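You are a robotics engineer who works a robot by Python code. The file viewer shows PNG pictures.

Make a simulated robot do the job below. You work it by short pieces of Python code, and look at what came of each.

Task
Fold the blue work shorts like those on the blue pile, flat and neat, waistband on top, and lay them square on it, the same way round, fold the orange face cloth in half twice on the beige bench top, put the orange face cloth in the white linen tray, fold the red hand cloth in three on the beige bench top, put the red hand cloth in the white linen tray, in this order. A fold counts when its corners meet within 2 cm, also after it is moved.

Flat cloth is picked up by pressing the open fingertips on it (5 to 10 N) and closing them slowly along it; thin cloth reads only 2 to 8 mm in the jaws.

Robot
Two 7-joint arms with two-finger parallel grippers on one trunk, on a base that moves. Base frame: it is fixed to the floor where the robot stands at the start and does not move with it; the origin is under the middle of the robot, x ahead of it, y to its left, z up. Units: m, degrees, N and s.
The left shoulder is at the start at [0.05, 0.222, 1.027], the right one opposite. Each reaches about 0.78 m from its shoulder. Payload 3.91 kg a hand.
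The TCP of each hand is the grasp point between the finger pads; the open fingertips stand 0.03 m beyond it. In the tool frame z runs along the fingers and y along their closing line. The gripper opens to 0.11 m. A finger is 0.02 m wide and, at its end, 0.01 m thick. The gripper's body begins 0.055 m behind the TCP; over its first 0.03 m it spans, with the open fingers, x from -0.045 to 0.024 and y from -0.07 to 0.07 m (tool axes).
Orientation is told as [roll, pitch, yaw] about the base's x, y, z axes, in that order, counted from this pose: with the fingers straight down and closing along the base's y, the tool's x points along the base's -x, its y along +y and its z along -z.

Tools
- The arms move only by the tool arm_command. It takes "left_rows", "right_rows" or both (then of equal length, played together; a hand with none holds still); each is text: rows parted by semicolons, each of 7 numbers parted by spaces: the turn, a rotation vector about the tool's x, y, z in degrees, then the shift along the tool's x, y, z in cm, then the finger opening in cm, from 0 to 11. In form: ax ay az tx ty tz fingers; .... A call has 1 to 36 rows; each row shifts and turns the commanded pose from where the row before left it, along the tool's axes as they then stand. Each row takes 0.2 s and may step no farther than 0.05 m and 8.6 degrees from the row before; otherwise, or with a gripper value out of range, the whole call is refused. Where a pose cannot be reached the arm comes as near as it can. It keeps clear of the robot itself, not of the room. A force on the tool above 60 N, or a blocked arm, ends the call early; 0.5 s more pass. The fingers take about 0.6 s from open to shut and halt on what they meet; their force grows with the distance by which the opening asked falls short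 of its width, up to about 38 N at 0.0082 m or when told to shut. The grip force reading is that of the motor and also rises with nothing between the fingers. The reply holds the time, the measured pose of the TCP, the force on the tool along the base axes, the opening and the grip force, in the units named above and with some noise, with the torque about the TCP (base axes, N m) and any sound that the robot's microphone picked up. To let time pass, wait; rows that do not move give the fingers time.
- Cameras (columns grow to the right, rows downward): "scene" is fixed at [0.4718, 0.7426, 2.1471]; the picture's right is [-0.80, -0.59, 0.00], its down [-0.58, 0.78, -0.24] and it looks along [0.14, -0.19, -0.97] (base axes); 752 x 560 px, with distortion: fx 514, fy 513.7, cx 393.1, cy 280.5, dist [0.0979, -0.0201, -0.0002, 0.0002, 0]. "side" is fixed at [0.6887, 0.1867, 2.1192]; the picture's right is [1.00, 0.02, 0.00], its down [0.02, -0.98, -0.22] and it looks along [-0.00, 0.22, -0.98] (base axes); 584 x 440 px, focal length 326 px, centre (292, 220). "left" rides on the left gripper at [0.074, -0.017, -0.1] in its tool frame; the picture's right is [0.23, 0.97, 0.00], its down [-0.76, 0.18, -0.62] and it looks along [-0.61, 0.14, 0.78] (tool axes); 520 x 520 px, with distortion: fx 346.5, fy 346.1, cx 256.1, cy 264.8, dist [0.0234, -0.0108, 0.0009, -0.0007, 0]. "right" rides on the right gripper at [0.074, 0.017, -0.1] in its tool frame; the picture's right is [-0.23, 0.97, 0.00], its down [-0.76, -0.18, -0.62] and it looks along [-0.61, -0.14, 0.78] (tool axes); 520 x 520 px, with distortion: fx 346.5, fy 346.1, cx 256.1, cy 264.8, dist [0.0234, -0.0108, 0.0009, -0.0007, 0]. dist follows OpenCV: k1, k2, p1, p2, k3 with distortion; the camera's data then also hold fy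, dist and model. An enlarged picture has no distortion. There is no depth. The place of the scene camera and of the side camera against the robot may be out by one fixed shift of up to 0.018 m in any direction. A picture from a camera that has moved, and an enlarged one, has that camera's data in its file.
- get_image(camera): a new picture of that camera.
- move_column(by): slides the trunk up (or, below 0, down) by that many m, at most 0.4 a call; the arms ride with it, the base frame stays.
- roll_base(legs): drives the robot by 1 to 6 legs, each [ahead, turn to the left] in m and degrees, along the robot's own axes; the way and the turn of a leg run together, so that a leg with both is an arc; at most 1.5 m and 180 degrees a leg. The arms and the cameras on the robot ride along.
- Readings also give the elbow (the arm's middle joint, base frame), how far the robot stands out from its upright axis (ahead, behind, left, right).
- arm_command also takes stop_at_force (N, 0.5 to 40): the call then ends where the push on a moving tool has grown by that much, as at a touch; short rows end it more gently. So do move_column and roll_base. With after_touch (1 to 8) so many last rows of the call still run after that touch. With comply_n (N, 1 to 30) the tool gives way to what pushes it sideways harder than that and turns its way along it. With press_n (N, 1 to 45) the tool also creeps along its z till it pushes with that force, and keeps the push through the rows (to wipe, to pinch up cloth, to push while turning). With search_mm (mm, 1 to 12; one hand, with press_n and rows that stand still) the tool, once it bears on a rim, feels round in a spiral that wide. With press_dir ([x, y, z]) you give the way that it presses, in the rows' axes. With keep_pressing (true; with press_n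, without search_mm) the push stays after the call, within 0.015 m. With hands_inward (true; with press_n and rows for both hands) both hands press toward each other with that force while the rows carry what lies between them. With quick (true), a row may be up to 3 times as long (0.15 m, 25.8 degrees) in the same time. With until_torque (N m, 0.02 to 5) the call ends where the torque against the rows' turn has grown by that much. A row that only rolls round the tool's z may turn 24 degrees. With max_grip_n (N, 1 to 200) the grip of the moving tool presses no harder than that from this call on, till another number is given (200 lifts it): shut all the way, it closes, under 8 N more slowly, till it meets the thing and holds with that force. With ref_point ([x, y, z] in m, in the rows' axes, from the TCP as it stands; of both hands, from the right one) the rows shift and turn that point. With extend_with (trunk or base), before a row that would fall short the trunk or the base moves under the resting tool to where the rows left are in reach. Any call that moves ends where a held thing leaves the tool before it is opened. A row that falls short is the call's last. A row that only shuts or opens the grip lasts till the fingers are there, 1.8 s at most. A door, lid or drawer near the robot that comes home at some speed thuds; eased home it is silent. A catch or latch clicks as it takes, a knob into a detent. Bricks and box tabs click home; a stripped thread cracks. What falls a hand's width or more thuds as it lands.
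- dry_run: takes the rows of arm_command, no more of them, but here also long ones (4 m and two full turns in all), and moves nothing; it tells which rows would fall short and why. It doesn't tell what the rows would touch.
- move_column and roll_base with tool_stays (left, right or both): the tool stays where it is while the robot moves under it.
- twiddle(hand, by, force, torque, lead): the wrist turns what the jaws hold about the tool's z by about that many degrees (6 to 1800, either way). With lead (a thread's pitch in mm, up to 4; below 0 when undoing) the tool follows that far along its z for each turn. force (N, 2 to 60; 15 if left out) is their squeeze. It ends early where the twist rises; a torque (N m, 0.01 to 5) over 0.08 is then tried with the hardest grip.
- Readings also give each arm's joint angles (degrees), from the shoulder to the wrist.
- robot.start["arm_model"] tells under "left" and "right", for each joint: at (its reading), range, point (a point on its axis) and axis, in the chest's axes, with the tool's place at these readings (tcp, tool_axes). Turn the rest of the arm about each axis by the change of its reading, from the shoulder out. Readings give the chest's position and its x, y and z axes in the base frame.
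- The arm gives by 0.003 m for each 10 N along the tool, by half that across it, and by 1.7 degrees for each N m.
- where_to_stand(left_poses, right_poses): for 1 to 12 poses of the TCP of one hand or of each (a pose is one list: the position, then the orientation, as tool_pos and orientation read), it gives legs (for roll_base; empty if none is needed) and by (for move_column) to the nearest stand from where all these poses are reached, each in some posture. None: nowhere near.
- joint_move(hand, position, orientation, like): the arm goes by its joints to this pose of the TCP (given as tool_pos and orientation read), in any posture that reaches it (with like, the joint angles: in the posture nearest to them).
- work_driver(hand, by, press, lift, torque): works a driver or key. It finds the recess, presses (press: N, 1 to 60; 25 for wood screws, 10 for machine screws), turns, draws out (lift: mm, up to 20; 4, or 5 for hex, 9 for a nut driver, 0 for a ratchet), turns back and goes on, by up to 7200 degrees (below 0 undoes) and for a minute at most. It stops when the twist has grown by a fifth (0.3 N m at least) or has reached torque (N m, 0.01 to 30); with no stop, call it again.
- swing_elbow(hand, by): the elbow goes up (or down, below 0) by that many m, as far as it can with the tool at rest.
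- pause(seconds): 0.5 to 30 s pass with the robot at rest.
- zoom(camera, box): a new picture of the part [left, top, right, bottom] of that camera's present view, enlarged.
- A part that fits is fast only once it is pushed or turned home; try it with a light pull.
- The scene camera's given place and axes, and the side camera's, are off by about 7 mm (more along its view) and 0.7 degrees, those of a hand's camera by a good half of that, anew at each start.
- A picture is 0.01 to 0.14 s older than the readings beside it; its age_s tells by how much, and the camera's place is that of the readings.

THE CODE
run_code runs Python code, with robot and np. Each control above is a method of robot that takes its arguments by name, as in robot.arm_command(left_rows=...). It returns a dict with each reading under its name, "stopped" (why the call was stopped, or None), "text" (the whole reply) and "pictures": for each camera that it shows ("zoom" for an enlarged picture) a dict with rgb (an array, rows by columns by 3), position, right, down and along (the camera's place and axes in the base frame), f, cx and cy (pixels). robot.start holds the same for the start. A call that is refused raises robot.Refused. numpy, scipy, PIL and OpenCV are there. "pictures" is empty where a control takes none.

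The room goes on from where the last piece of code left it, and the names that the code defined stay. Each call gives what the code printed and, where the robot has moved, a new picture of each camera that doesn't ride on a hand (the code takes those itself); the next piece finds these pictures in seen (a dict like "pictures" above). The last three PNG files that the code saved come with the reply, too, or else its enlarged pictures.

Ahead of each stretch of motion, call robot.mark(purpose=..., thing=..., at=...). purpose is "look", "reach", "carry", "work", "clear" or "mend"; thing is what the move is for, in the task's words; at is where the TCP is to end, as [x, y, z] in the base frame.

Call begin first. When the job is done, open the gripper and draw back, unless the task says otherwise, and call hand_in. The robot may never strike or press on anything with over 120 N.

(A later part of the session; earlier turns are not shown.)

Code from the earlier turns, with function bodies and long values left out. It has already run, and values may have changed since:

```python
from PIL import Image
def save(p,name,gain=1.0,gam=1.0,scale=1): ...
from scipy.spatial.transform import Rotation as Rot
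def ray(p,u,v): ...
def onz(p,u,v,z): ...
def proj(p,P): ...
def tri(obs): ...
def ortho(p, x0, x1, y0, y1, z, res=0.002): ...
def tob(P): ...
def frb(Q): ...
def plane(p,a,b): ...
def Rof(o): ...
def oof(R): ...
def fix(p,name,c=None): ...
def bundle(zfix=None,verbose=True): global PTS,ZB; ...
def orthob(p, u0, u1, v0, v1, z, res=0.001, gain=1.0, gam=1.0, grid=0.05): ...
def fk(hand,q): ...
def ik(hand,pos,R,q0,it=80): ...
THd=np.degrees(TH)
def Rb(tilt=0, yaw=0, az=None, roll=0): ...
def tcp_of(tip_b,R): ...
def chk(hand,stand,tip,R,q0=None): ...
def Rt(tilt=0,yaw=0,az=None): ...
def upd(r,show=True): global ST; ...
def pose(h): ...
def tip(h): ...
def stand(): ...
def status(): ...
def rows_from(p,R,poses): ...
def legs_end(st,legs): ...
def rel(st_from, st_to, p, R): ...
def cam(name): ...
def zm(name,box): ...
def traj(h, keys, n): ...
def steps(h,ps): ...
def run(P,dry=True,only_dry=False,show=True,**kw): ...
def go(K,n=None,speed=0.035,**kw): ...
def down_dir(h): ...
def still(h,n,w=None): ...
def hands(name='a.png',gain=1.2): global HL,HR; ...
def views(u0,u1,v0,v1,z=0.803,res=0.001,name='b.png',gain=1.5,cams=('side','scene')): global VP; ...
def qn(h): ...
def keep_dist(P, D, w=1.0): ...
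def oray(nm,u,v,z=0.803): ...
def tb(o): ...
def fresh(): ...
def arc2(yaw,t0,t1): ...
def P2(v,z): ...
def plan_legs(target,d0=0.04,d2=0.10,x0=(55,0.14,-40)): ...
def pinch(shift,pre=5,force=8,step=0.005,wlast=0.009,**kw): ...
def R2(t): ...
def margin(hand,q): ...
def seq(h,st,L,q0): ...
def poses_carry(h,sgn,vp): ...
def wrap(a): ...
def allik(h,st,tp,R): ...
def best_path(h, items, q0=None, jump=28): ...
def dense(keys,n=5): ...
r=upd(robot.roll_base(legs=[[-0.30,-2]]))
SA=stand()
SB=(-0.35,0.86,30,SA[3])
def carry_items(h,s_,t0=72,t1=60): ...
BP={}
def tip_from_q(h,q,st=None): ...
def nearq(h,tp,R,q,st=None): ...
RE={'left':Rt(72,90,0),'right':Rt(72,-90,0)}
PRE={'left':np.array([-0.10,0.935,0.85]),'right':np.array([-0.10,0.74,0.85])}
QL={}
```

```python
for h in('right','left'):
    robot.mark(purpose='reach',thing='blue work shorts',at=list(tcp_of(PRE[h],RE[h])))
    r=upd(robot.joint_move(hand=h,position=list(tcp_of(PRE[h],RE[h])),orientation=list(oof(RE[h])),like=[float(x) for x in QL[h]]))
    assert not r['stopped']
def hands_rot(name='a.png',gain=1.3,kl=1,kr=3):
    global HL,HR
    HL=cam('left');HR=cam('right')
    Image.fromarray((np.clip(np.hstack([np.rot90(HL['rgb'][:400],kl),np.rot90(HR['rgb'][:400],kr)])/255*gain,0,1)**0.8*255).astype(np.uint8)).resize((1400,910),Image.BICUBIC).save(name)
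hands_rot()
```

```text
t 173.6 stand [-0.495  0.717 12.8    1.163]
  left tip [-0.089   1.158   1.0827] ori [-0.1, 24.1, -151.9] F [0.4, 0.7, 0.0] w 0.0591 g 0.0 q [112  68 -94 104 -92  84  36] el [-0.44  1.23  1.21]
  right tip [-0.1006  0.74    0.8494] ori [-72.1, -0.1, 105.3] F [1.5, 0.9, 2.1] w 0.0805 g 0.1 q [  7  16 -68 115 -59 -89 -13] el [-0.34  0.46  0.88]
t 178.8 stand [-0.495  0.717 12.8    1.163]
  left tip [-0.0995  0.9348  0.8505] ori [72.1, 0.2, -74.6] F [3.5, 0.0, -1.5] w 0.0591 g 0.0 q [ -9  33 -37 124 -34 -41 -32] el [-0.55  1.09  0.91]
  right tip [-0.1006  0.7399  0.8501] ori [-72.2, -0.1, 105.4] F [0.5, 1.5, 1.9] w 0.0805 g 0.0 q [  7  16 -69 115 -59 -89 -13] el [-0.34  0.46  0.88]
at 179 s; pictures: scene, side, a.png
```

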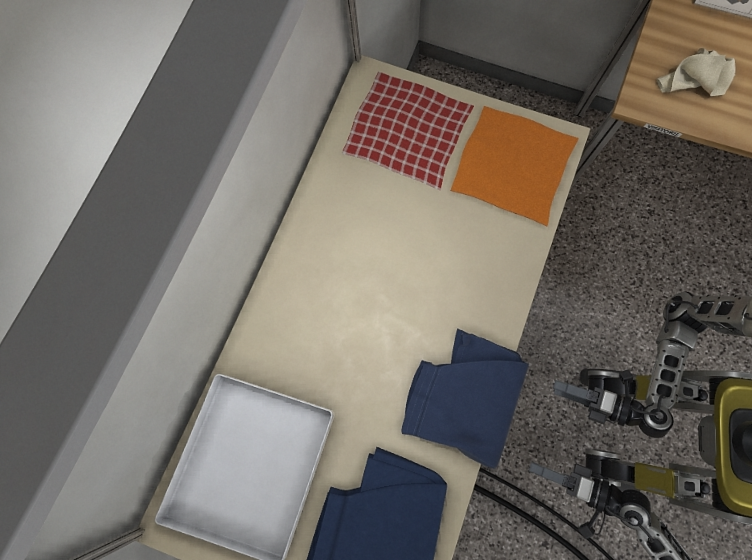

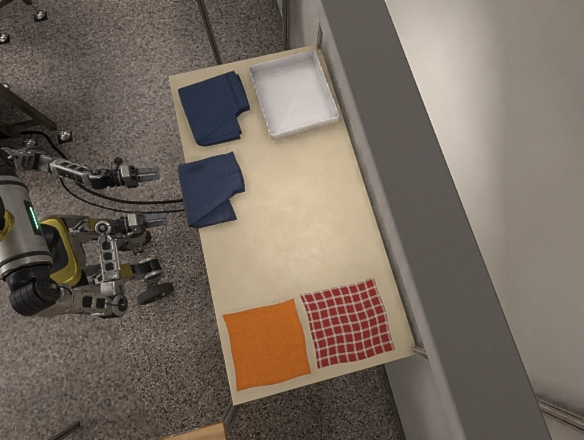

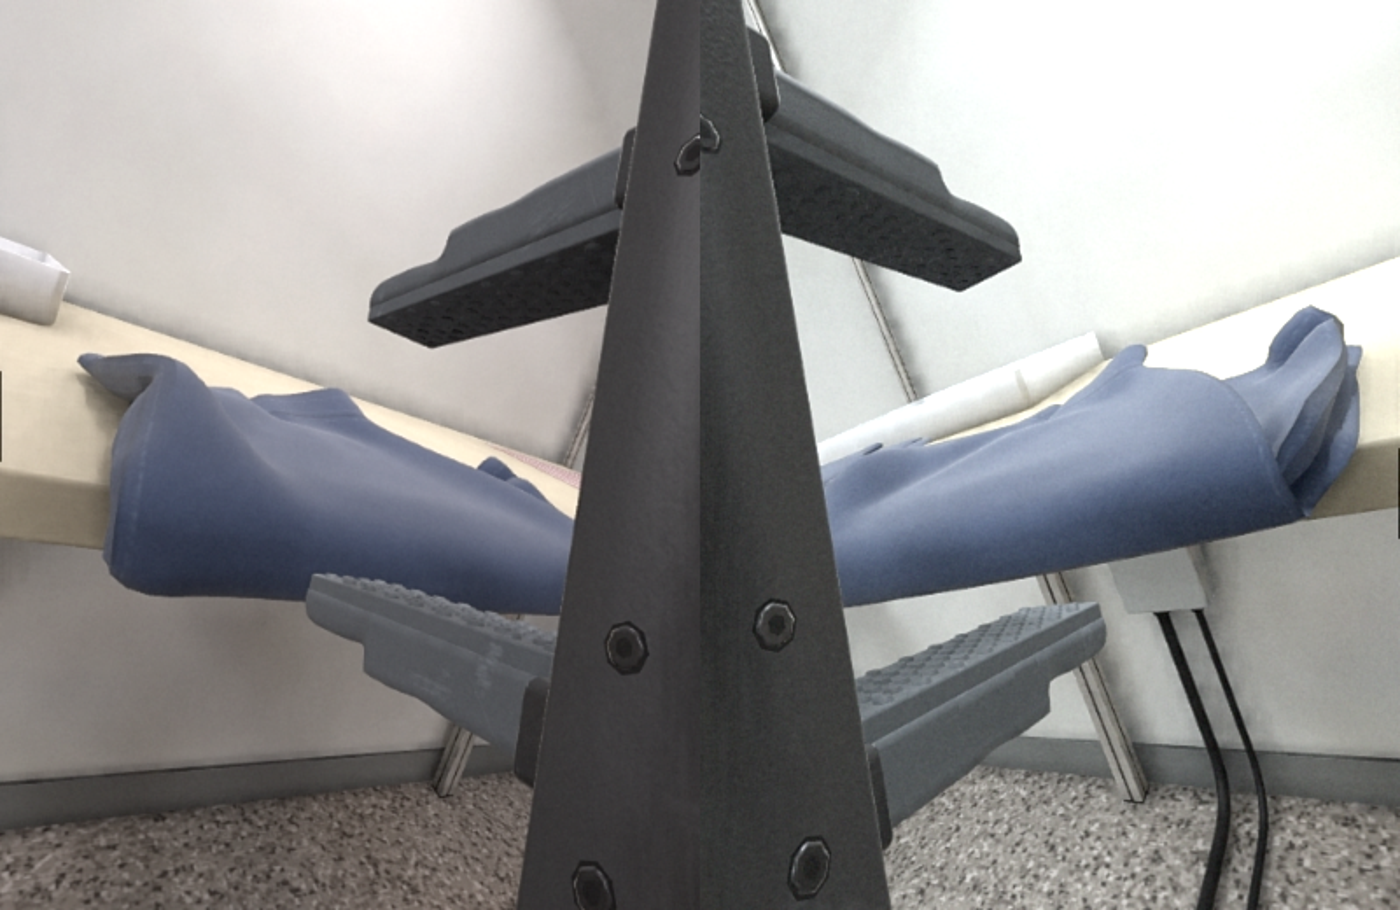

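```python
def onu(p,u,v,U0):
    o,d=ray(p,u,v);a=tob(o);b=tob(o+d)-a;return a+b*(U0-a[0])/b[0]
hl=fix(HL,'left');hr=fix(HR,'right')
def Lp(x,y): return (519-y/1.75,x/1.75)
def Rp_(x,y): return (y/1.75,399-(x-700)/1.75)
for x,y in((150,594),(250,597),(400,603)): print('L bottom',onu(hl,*Lp(x,y),-0.03))
print('L top',onu(hl,*Lp(175,360),0.02),onu(hl,*Lp(250,440),-0.01))
for x,y in((1295,520),(1200,543),(1000,583)): print('R bottom',onu(hr,*Rp_(x,y),-0.03))
print('R top',onu(hr,*Rp_(1240,400),0.0))
print('bench edge',onu(hl,*Lp(50,480),0.002),onu(hl,*Lp(50,545),0.002))
```

```text
L bottom [-0.03    0.9552  0.7724]
L bottom [-0.03    0.9221  0.7744]
L bottom [-0.03    0.8574  0.7777]
L top [0.02   0.9604 0.8434] [-0.01    0.934   0.8267]
R bottom [-0.03    0.7017  0.7896]
R bottom [-0.03    0.7311  0.7862]
R bottom [-0.03    0.8154  0.7802]
R top [0.     0.7113 0.8242]
bench edge [0.002  0.9884 0.7945] [0.002  0.9828 0.7716]
at 179 s; pictures: none, as the robot has not moved
```

```python
RE={'left':Rt(76,90,0),'right':Rt(76,-90,0)}
VG={'left':0.937,'right':0.742}
robot.mark(purpose='reach',thing='blue work shorts',at=list(tcp_of([-0.004,0.742,0.812],RE['right'])))
go({h:[(0.5,[-0.07,VG[h],0.808],RE[h],0.09),(1,[-0.005,VG[h],0.800],RE[h],0.09)] for h in VG},n=8)
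hands_rot('c.png')
P={}
for h in VG:
    P[h]=[(tcp_of([-0.005+0.001*f,VG[h],0.800+0.012*f],RE[h]),RE[h],0.09+(0.02-0.09)*f) for f in np.arange(1,8)/7]
    P[h]+=[(P[h][-1][0],RE[h],0.0)]*3
run(P)
hands_rot()
```

```text
t 180.8 stand [-0.495  0.717 12.8    1.163]
  left tip [-0.0052  0.9363  0.7994] ori [76.0, -0.1, -74.6] F [2.5, -0.1, -0.4] w 0.0902 g 0.0 q [  3  20 -35  98 -42 -26 -26] el [-0.49  1.04  0.88]
  right tip [-0.0053  0.7422  0.7997] ori [-75.7, -0.1, 105.2] F [-0.8, 0.5, 3.5] w 0.0899 g 0.0 q [ 16  16 -64  95 -55 -75  -1] el [-0.3   0.47  0.88]
t 183.6 stand [-0.495  0.717 12.8    1.163]
  left tip [-0.0044  0.9371  0.8122] ori [76.0, -0.1, -74.8] F [3.5, -1.3, -1.8] w 0.0126 g 36.9 q [  4  22 -37 100 -39 -28 -28] el [-0.48  1.05  0.88]
  right tip [-0.0041  0.7417  0.8121] ori [-76.1, 0.1, 105.7] F [-0.2, 2.9, -1.0] w 0.0087 g 28.3 q [ 16  17 -64  97 -54 -76  -3] el [-0.3   0.46  0.89]
at 184 s; pictures: scene, side, c.png, a.png
```

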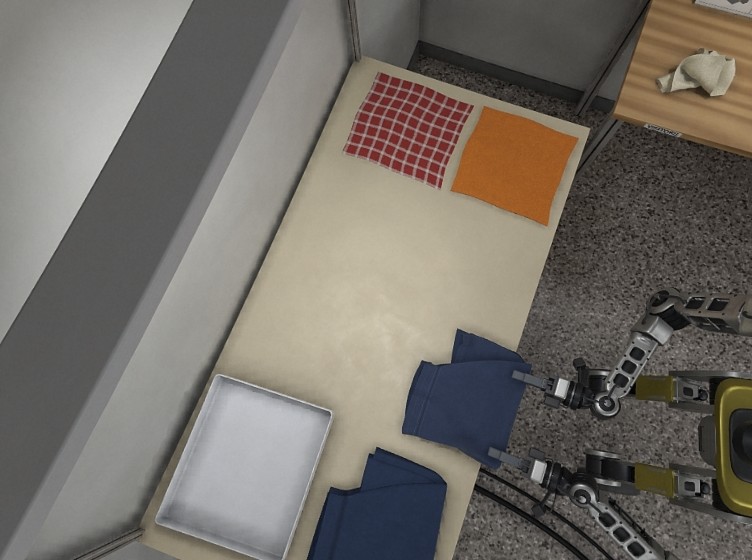

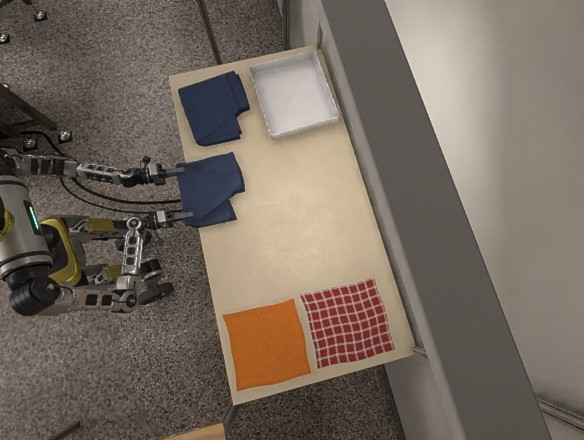

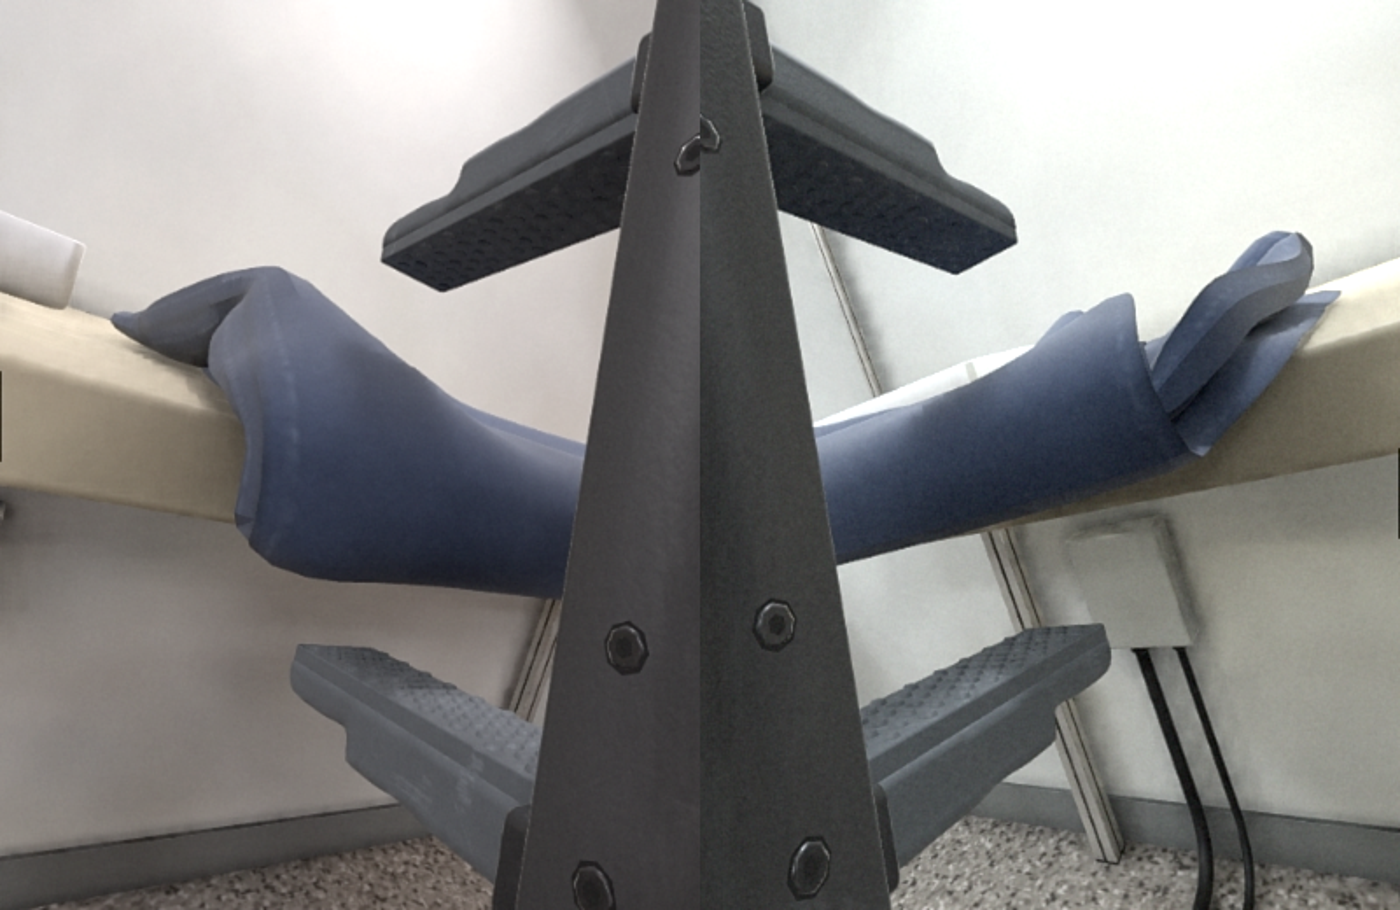

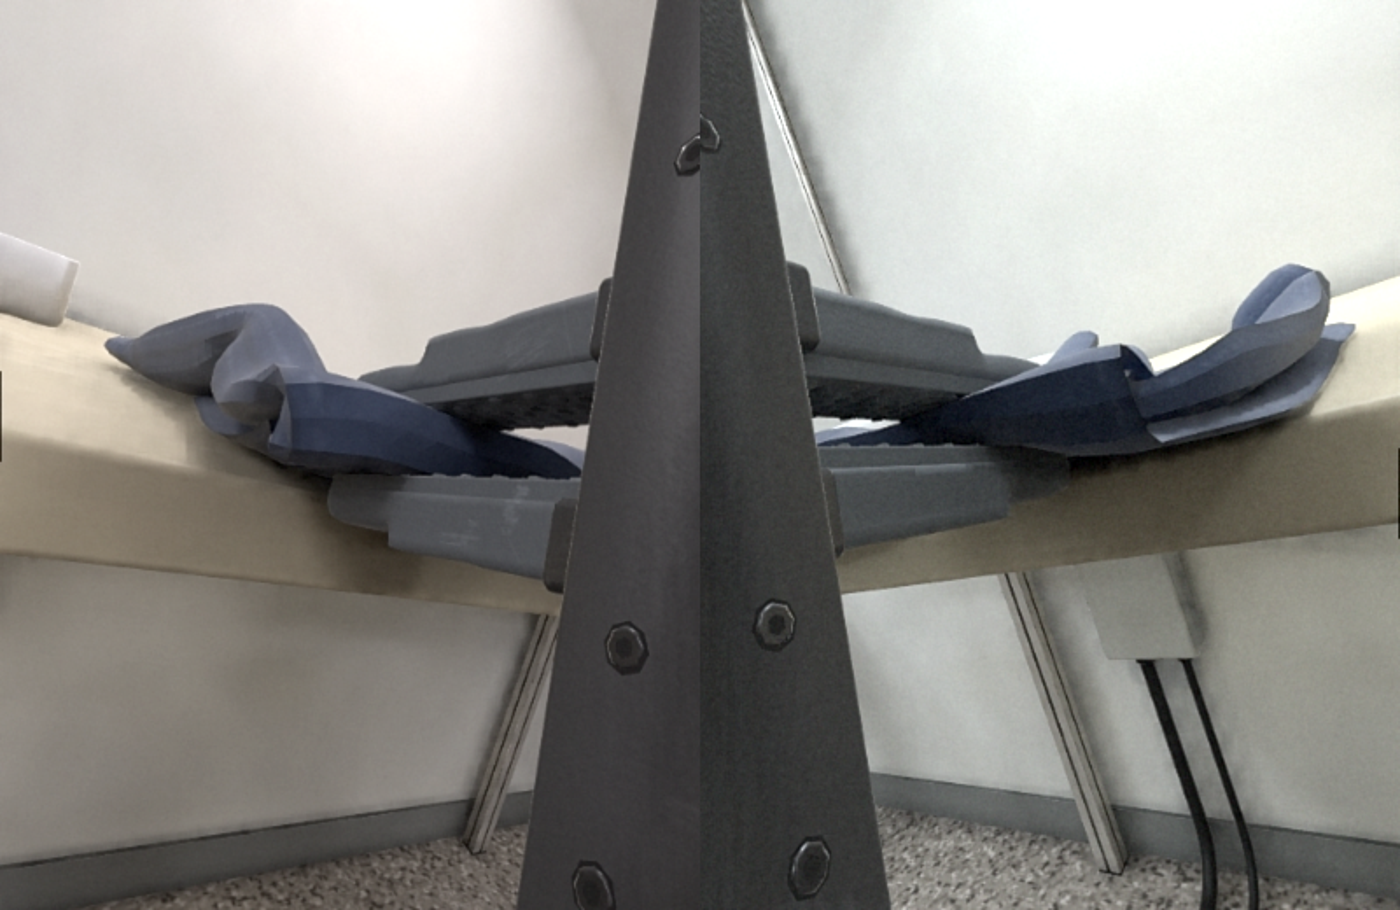

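```python
views(-0.1,0.3,0.62,1.05,res=0.0006,name='c.png',z=0.815)
RC={'left':Rt(62,90,0),'right':Rt(62,-90,0)}
robot.mark(purpose='carry',thing='blue work shorts',at=list(tcp_of([0.098,1.094,0.85],Rt(60,-83,7))))
go({h:[(0.45,[0.015,VG[h],0.94],Rt(70,90 if h=='left' else -90,0),0),(1,[0.06,VG[h]+0.01,1.095],RC[h],0)] for h in VG},speed=0.028)
hands_rot()
```

```text
t 187.0 stand [-0.495  0.717 12.8    1.163]
  left tip [0.0608 0.9478 1.0953] ori [61.8, 0.2, -74.5] F [3.7, -0.7, -3.4] w 0.0122 g 35.2 q [ 54  23 -36 111  22 -84 -56] el [-0.29  1.1   1.01]
  right tip [0.06   0.7527 1.0954] ori [-61.9, 0.3, 105.1] F [0.3, 2.0, -1.3] w 0.0085 g 27.5 q [  49    1  -38  112  -17 -108  -50] el [-0.17  0.57  0.98]
at 188 s; pictures: scene, side, c.png, a.png
```

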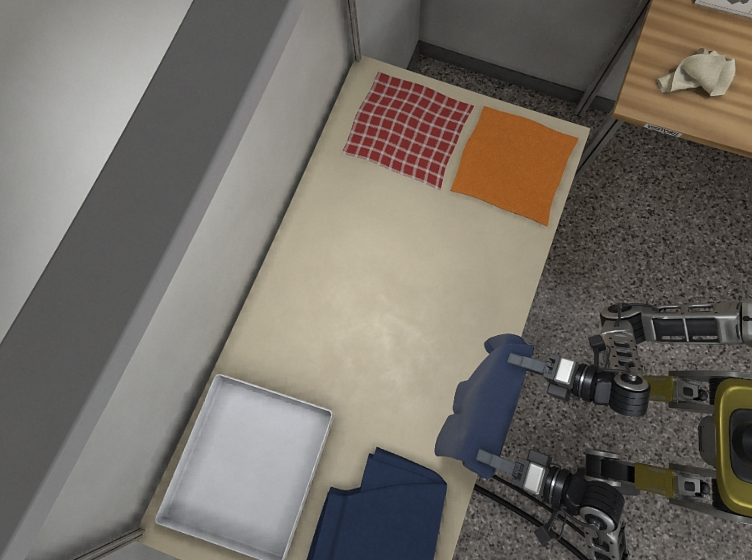

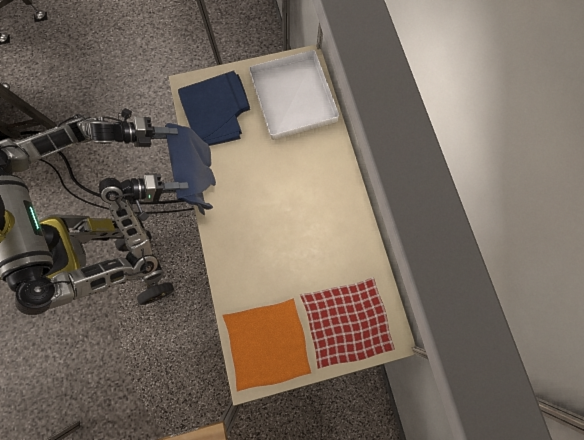

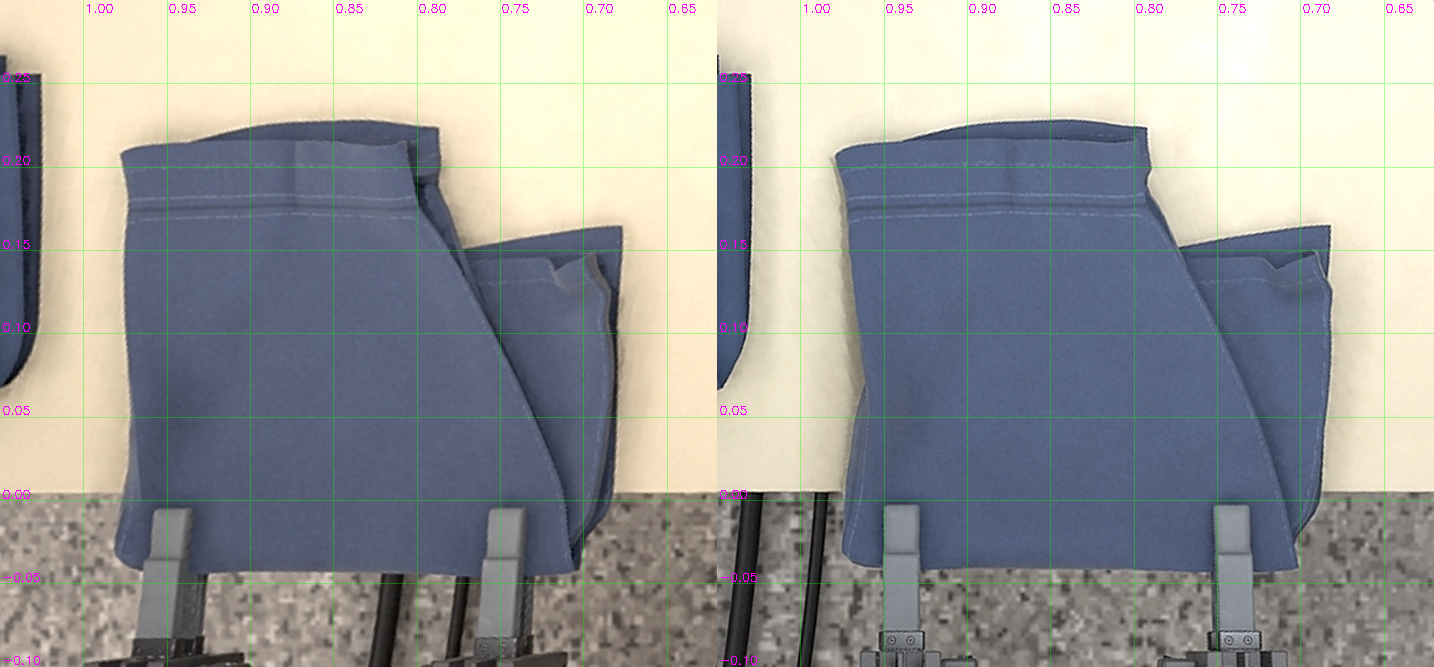

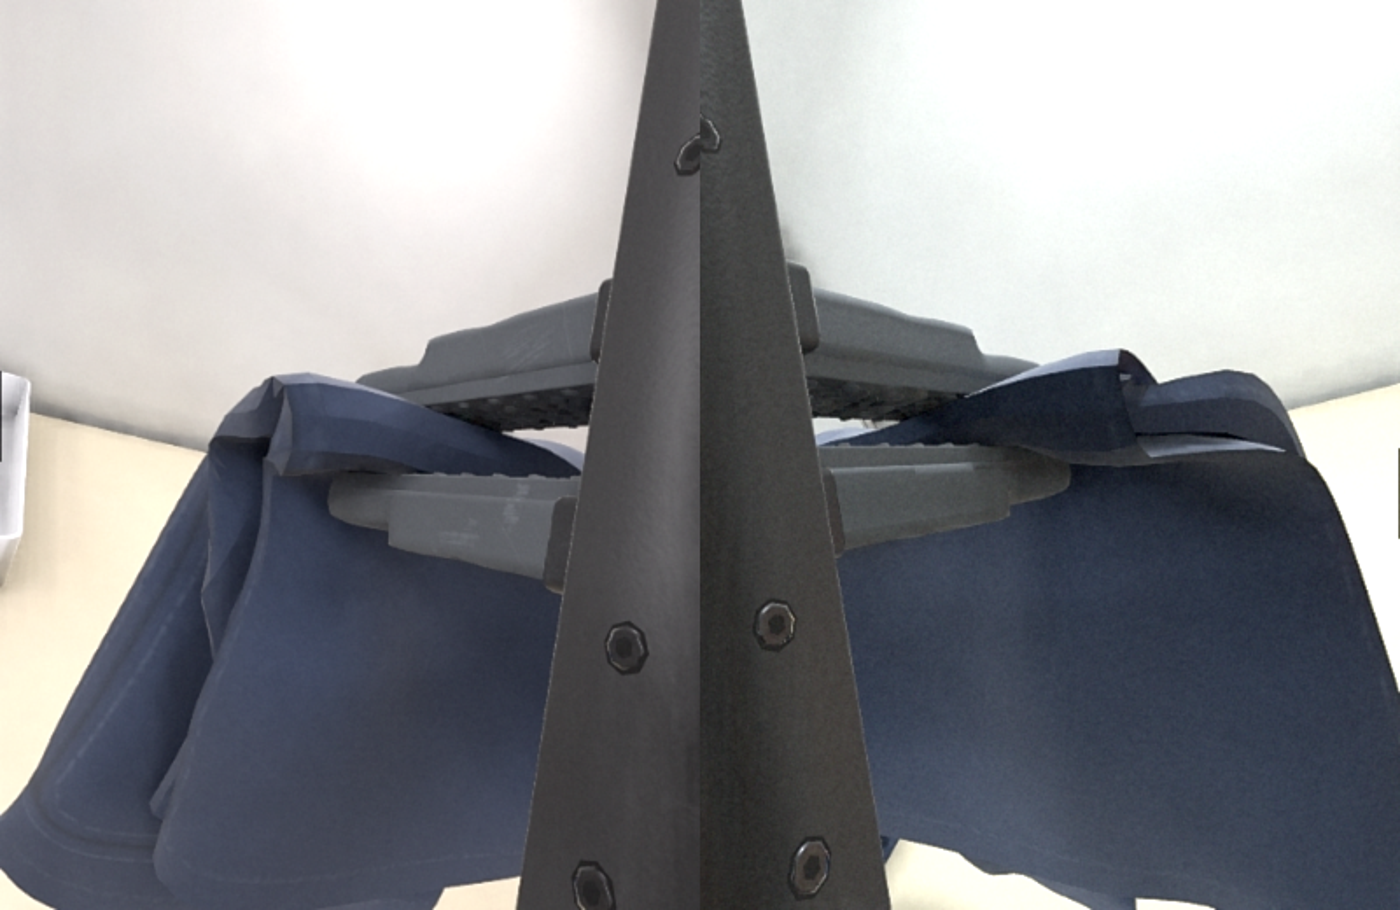

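```python
legs=plan_legs((-0.35,0.86,29),d0=0.05,d2=0.09,x0=(40,0.07,-22));print(legs)
r=upd(robot.roll_base(legs=legs));assert not r['stopped']
dP=np.array([0.993,0.117,0]);nP=np.array([-0.117,0.993,0])
FIN={'left':np.array([0.0805,1.287,0.85]),'right':np.array([0.1033,1.0934,0.85])}
def RP(h,t): return Rt(t,6.7+(90 if h=='left' else -90),6.7)
def at(h,s,z): 
    p=FIN[h]+dP*s;p[2]=z;return p
go({h:[(1,at(h,0.185,1.085),RP(h,62),0)] for h in FIN},speed=0.025)
hands_rot();views(-0.05,0.5,0.95,1.45,res=0.0008,z=0.83)
```

```text
[[0.05, 42.586020654714005], [0.06789836974071785, 0], [0.09, -26.38602065471443]]
t 193.8 stand [-0.348  0.859 28.8    1.163]
  left tip [0.1235 1.232  1.095 ] ori [61.9, 0.0, -58.9] F [4.0, 1.5, -2.7] w 0.0117 g 32.5 q [ 54  23 -36 111  22 -83 -56] el [-0.26  1.28  1.01]
  right tip [0.1765 1.0444 1.0948] ori [-61.9, 0.3, 120.9] F [2.0, 1.0, -0.6] w 0.0085 g 27.7 q [  49    1  -38  112  -17 -108  -50] el [0.   0.81 0.98]
t 197.4 stand [-0.348  0.859 28.8    1.163]
  left tip [0.2635 1.3087 1.0848] ori [61.9, 0.1, -67.9] F [4.3, 0.8, -1.3] w 0.0117 g 32.8 q [ 69  14 -37  61  40 -54 -85] el [-0.19  1.26  1.07]
  right tip [0.2871 1.1147 1.0854] ori [-61.9, 0.1, 112.2] F [0.8, 2.3, -0.3] w 0.0085 g 27.0 q [ 62  -7 -36  71 -20 -89 -40] el [0.01 0.86 1.04]
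at 201 s; pictures: scene, side, a.png, b.png
```

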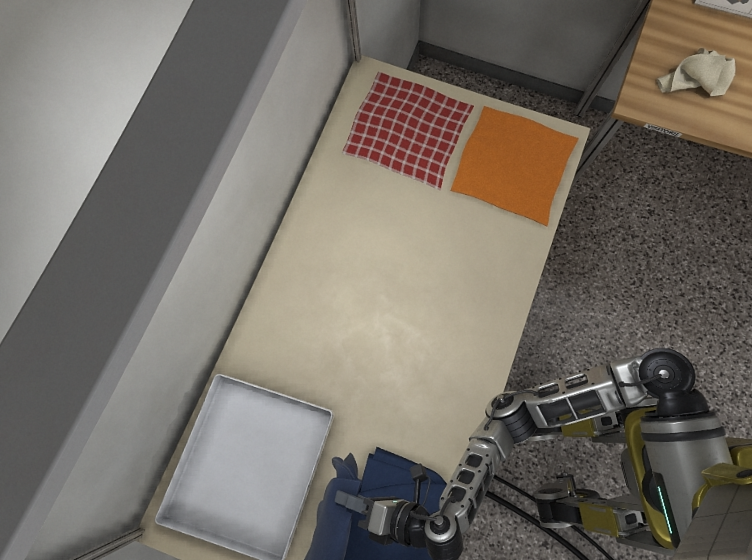

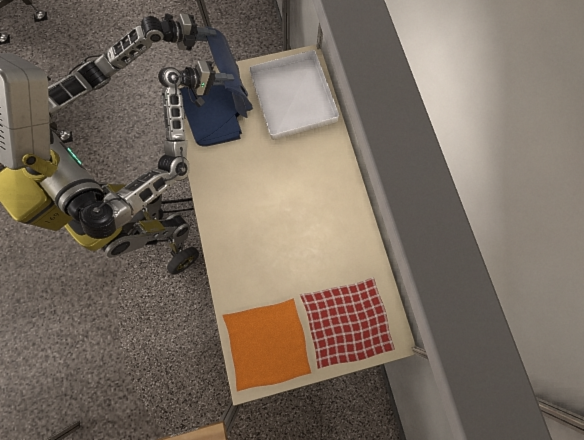

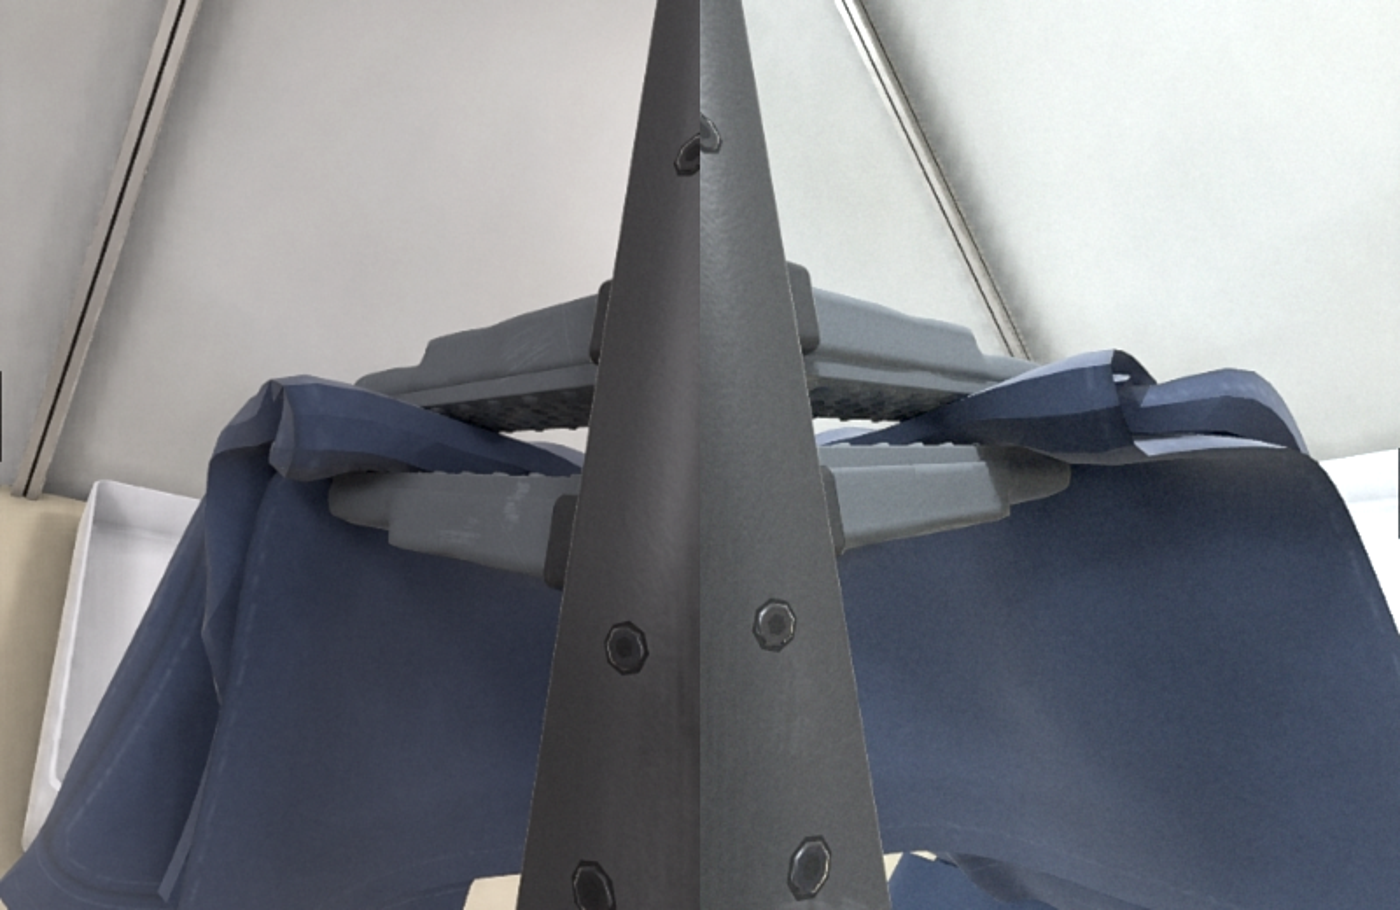

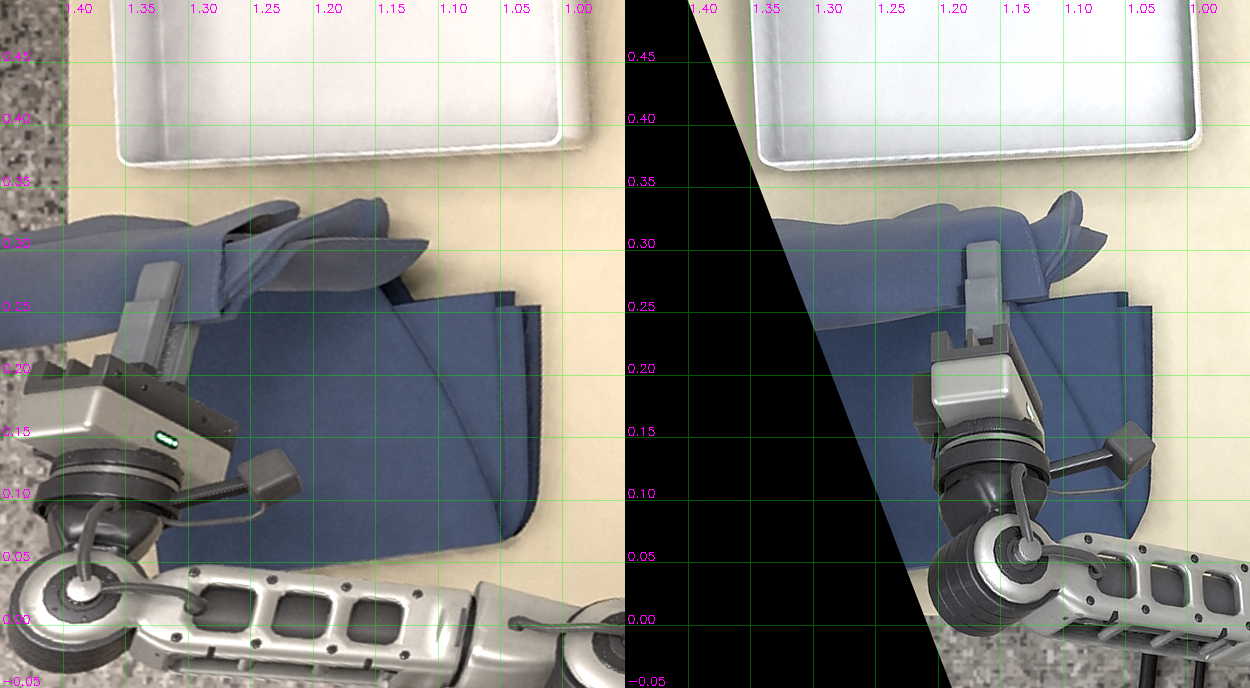

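```python
path=[(0.18,0.195,1.055,64),(0.36,0.182,1.02,66),(0.56,0.145,0.973,66),(0.78,0.092,0.922,65),(1,0.04,0.878,63)]
go({h:[(f,at(h,s,z),RP(h,t),0) for f,s,z,t in path] for h in FIN},n=18)
hands_rot();views(-0.05,0.45,0.95,1.45,res=0.0007,z=0.84)
```

```text
t 204.9 stand [-0.348  0.859 28.8    1.163]
  left tip [0.1202 1.2911 0.8783] ori [63.2, -0.3, -67.8] F [4.8, 1.8, -1.2] w 0.0115 g 32.5 q [ 27  31 -33  94  27 -39 -75] el [-0.36  1.27  0.94]
  right tip [0.1433 1.0991 0.8781] ori [-63.3, 0.0, 112.1] F [0.6, 0.4, 1.1] w 0.0085 g 26.5 q [ 30  -4 -54  86 -39 -88 -20] el [-0.08  0.8   0.91]
at 205 s; pictures: scene, side, a.png, b.png
```

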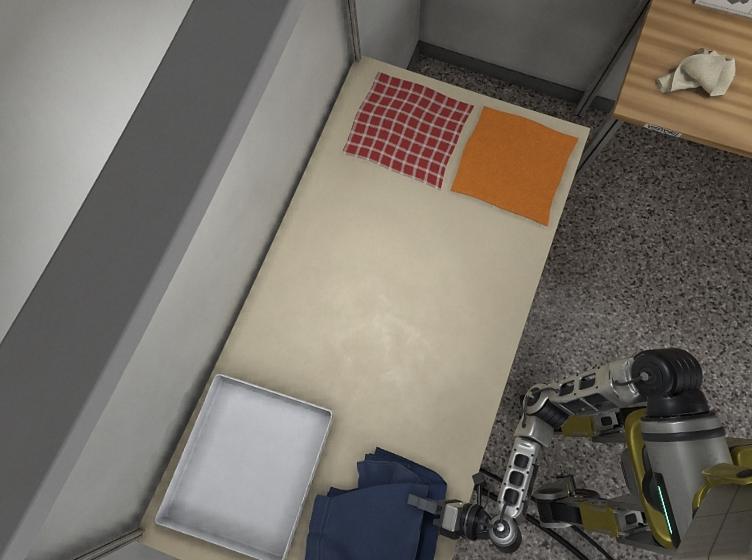

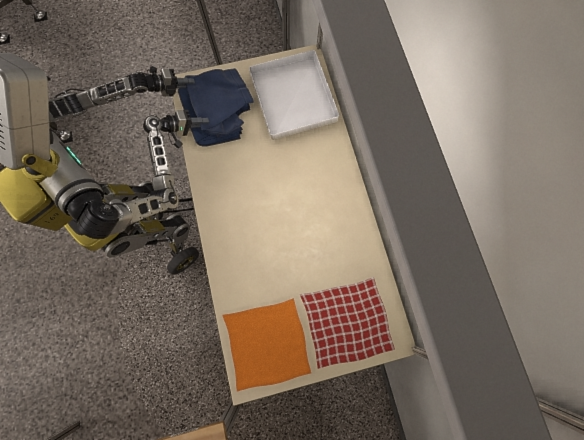

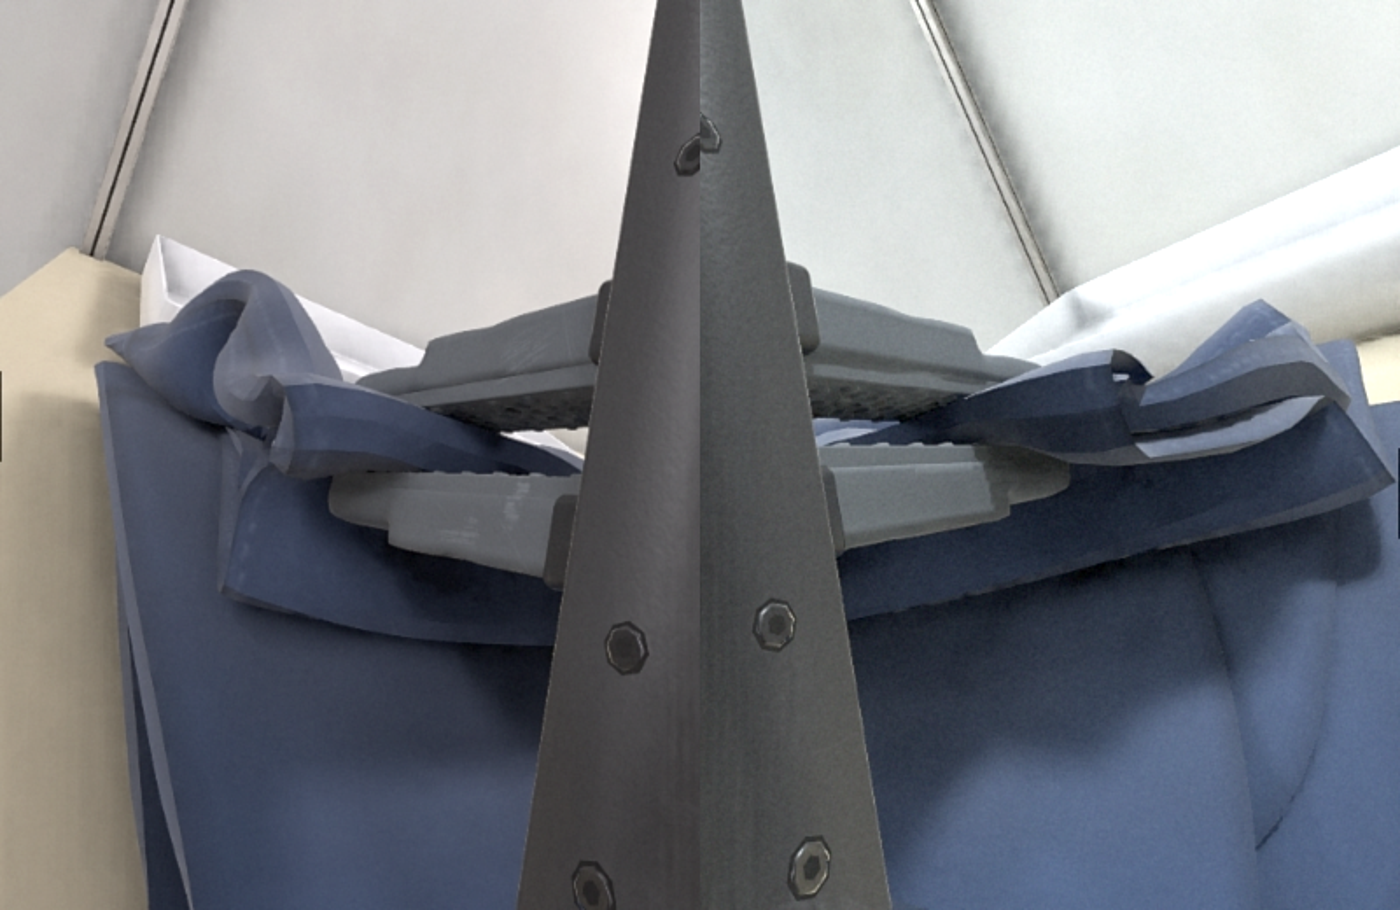

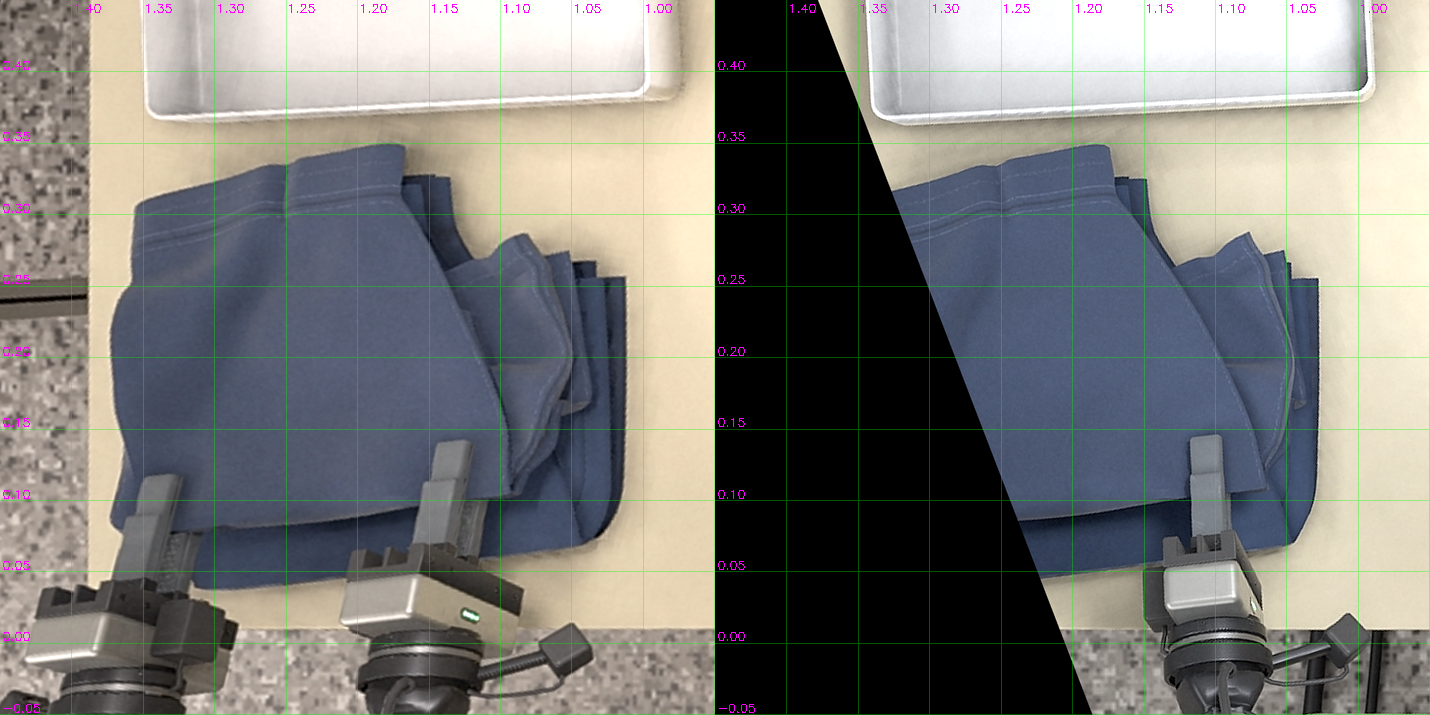

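```python
hl=fix(HL,'left');hr=fix(HR,'right')
print([tob(onz(hl,*Lp(x,y),0.826)) for x,y in((222,597),(400,638))],[tob(onz(hr,*Rp_(x,y),0.826)) for x,y in((900,608),(1395,483))])
robot.mark(purpose='mend',thing='blue work shorts',at=list(tcp_of(at('right',0.14,1.0),RP('right',84))))
path=[(0.5,0.085,0.955,74),(1,0.14,1.0,84)]
go({h:[(f,at(h,s,z),RP(h,t),0) for f,s,z,t in path] for h in FIN},n=11)
hands_rot();views(-0.05,0.45,0.95,1.45,res=0.0007,z=0.84)
```

```text
[array([0.1248, 1.3091, 0.826 ]), array([0.1188, 1.2581, 0.826 ])] [array([0.1415, 1.1788, 0.826 ]), array([0.1907, 1.0386, 0.826 ])]
t 207.8 stand [-0.348  0.859 28.8    1.163]
  left tip [0.2204 1.3028 0.9993] ori [84.0, 0.3, -68.1] F [2.2, 0.0, -2.9] w 0.0113 g 31.8 q [ 42  21 -34  78  24 -21 -78] el [-0.28  1.26  0.96]
  right tip [0.2431 1.1096 0.9996] ori [-83.6, 0.0, 112.1] F [-1.5, 1.2, 0.2] w 0.0083 g 26.7 q [ 44  -1 -52  79 -45 -79 -18] el [-0.02  0.81  0.96]
at 209 s; pictures: scene, side, a.png, b.png
```

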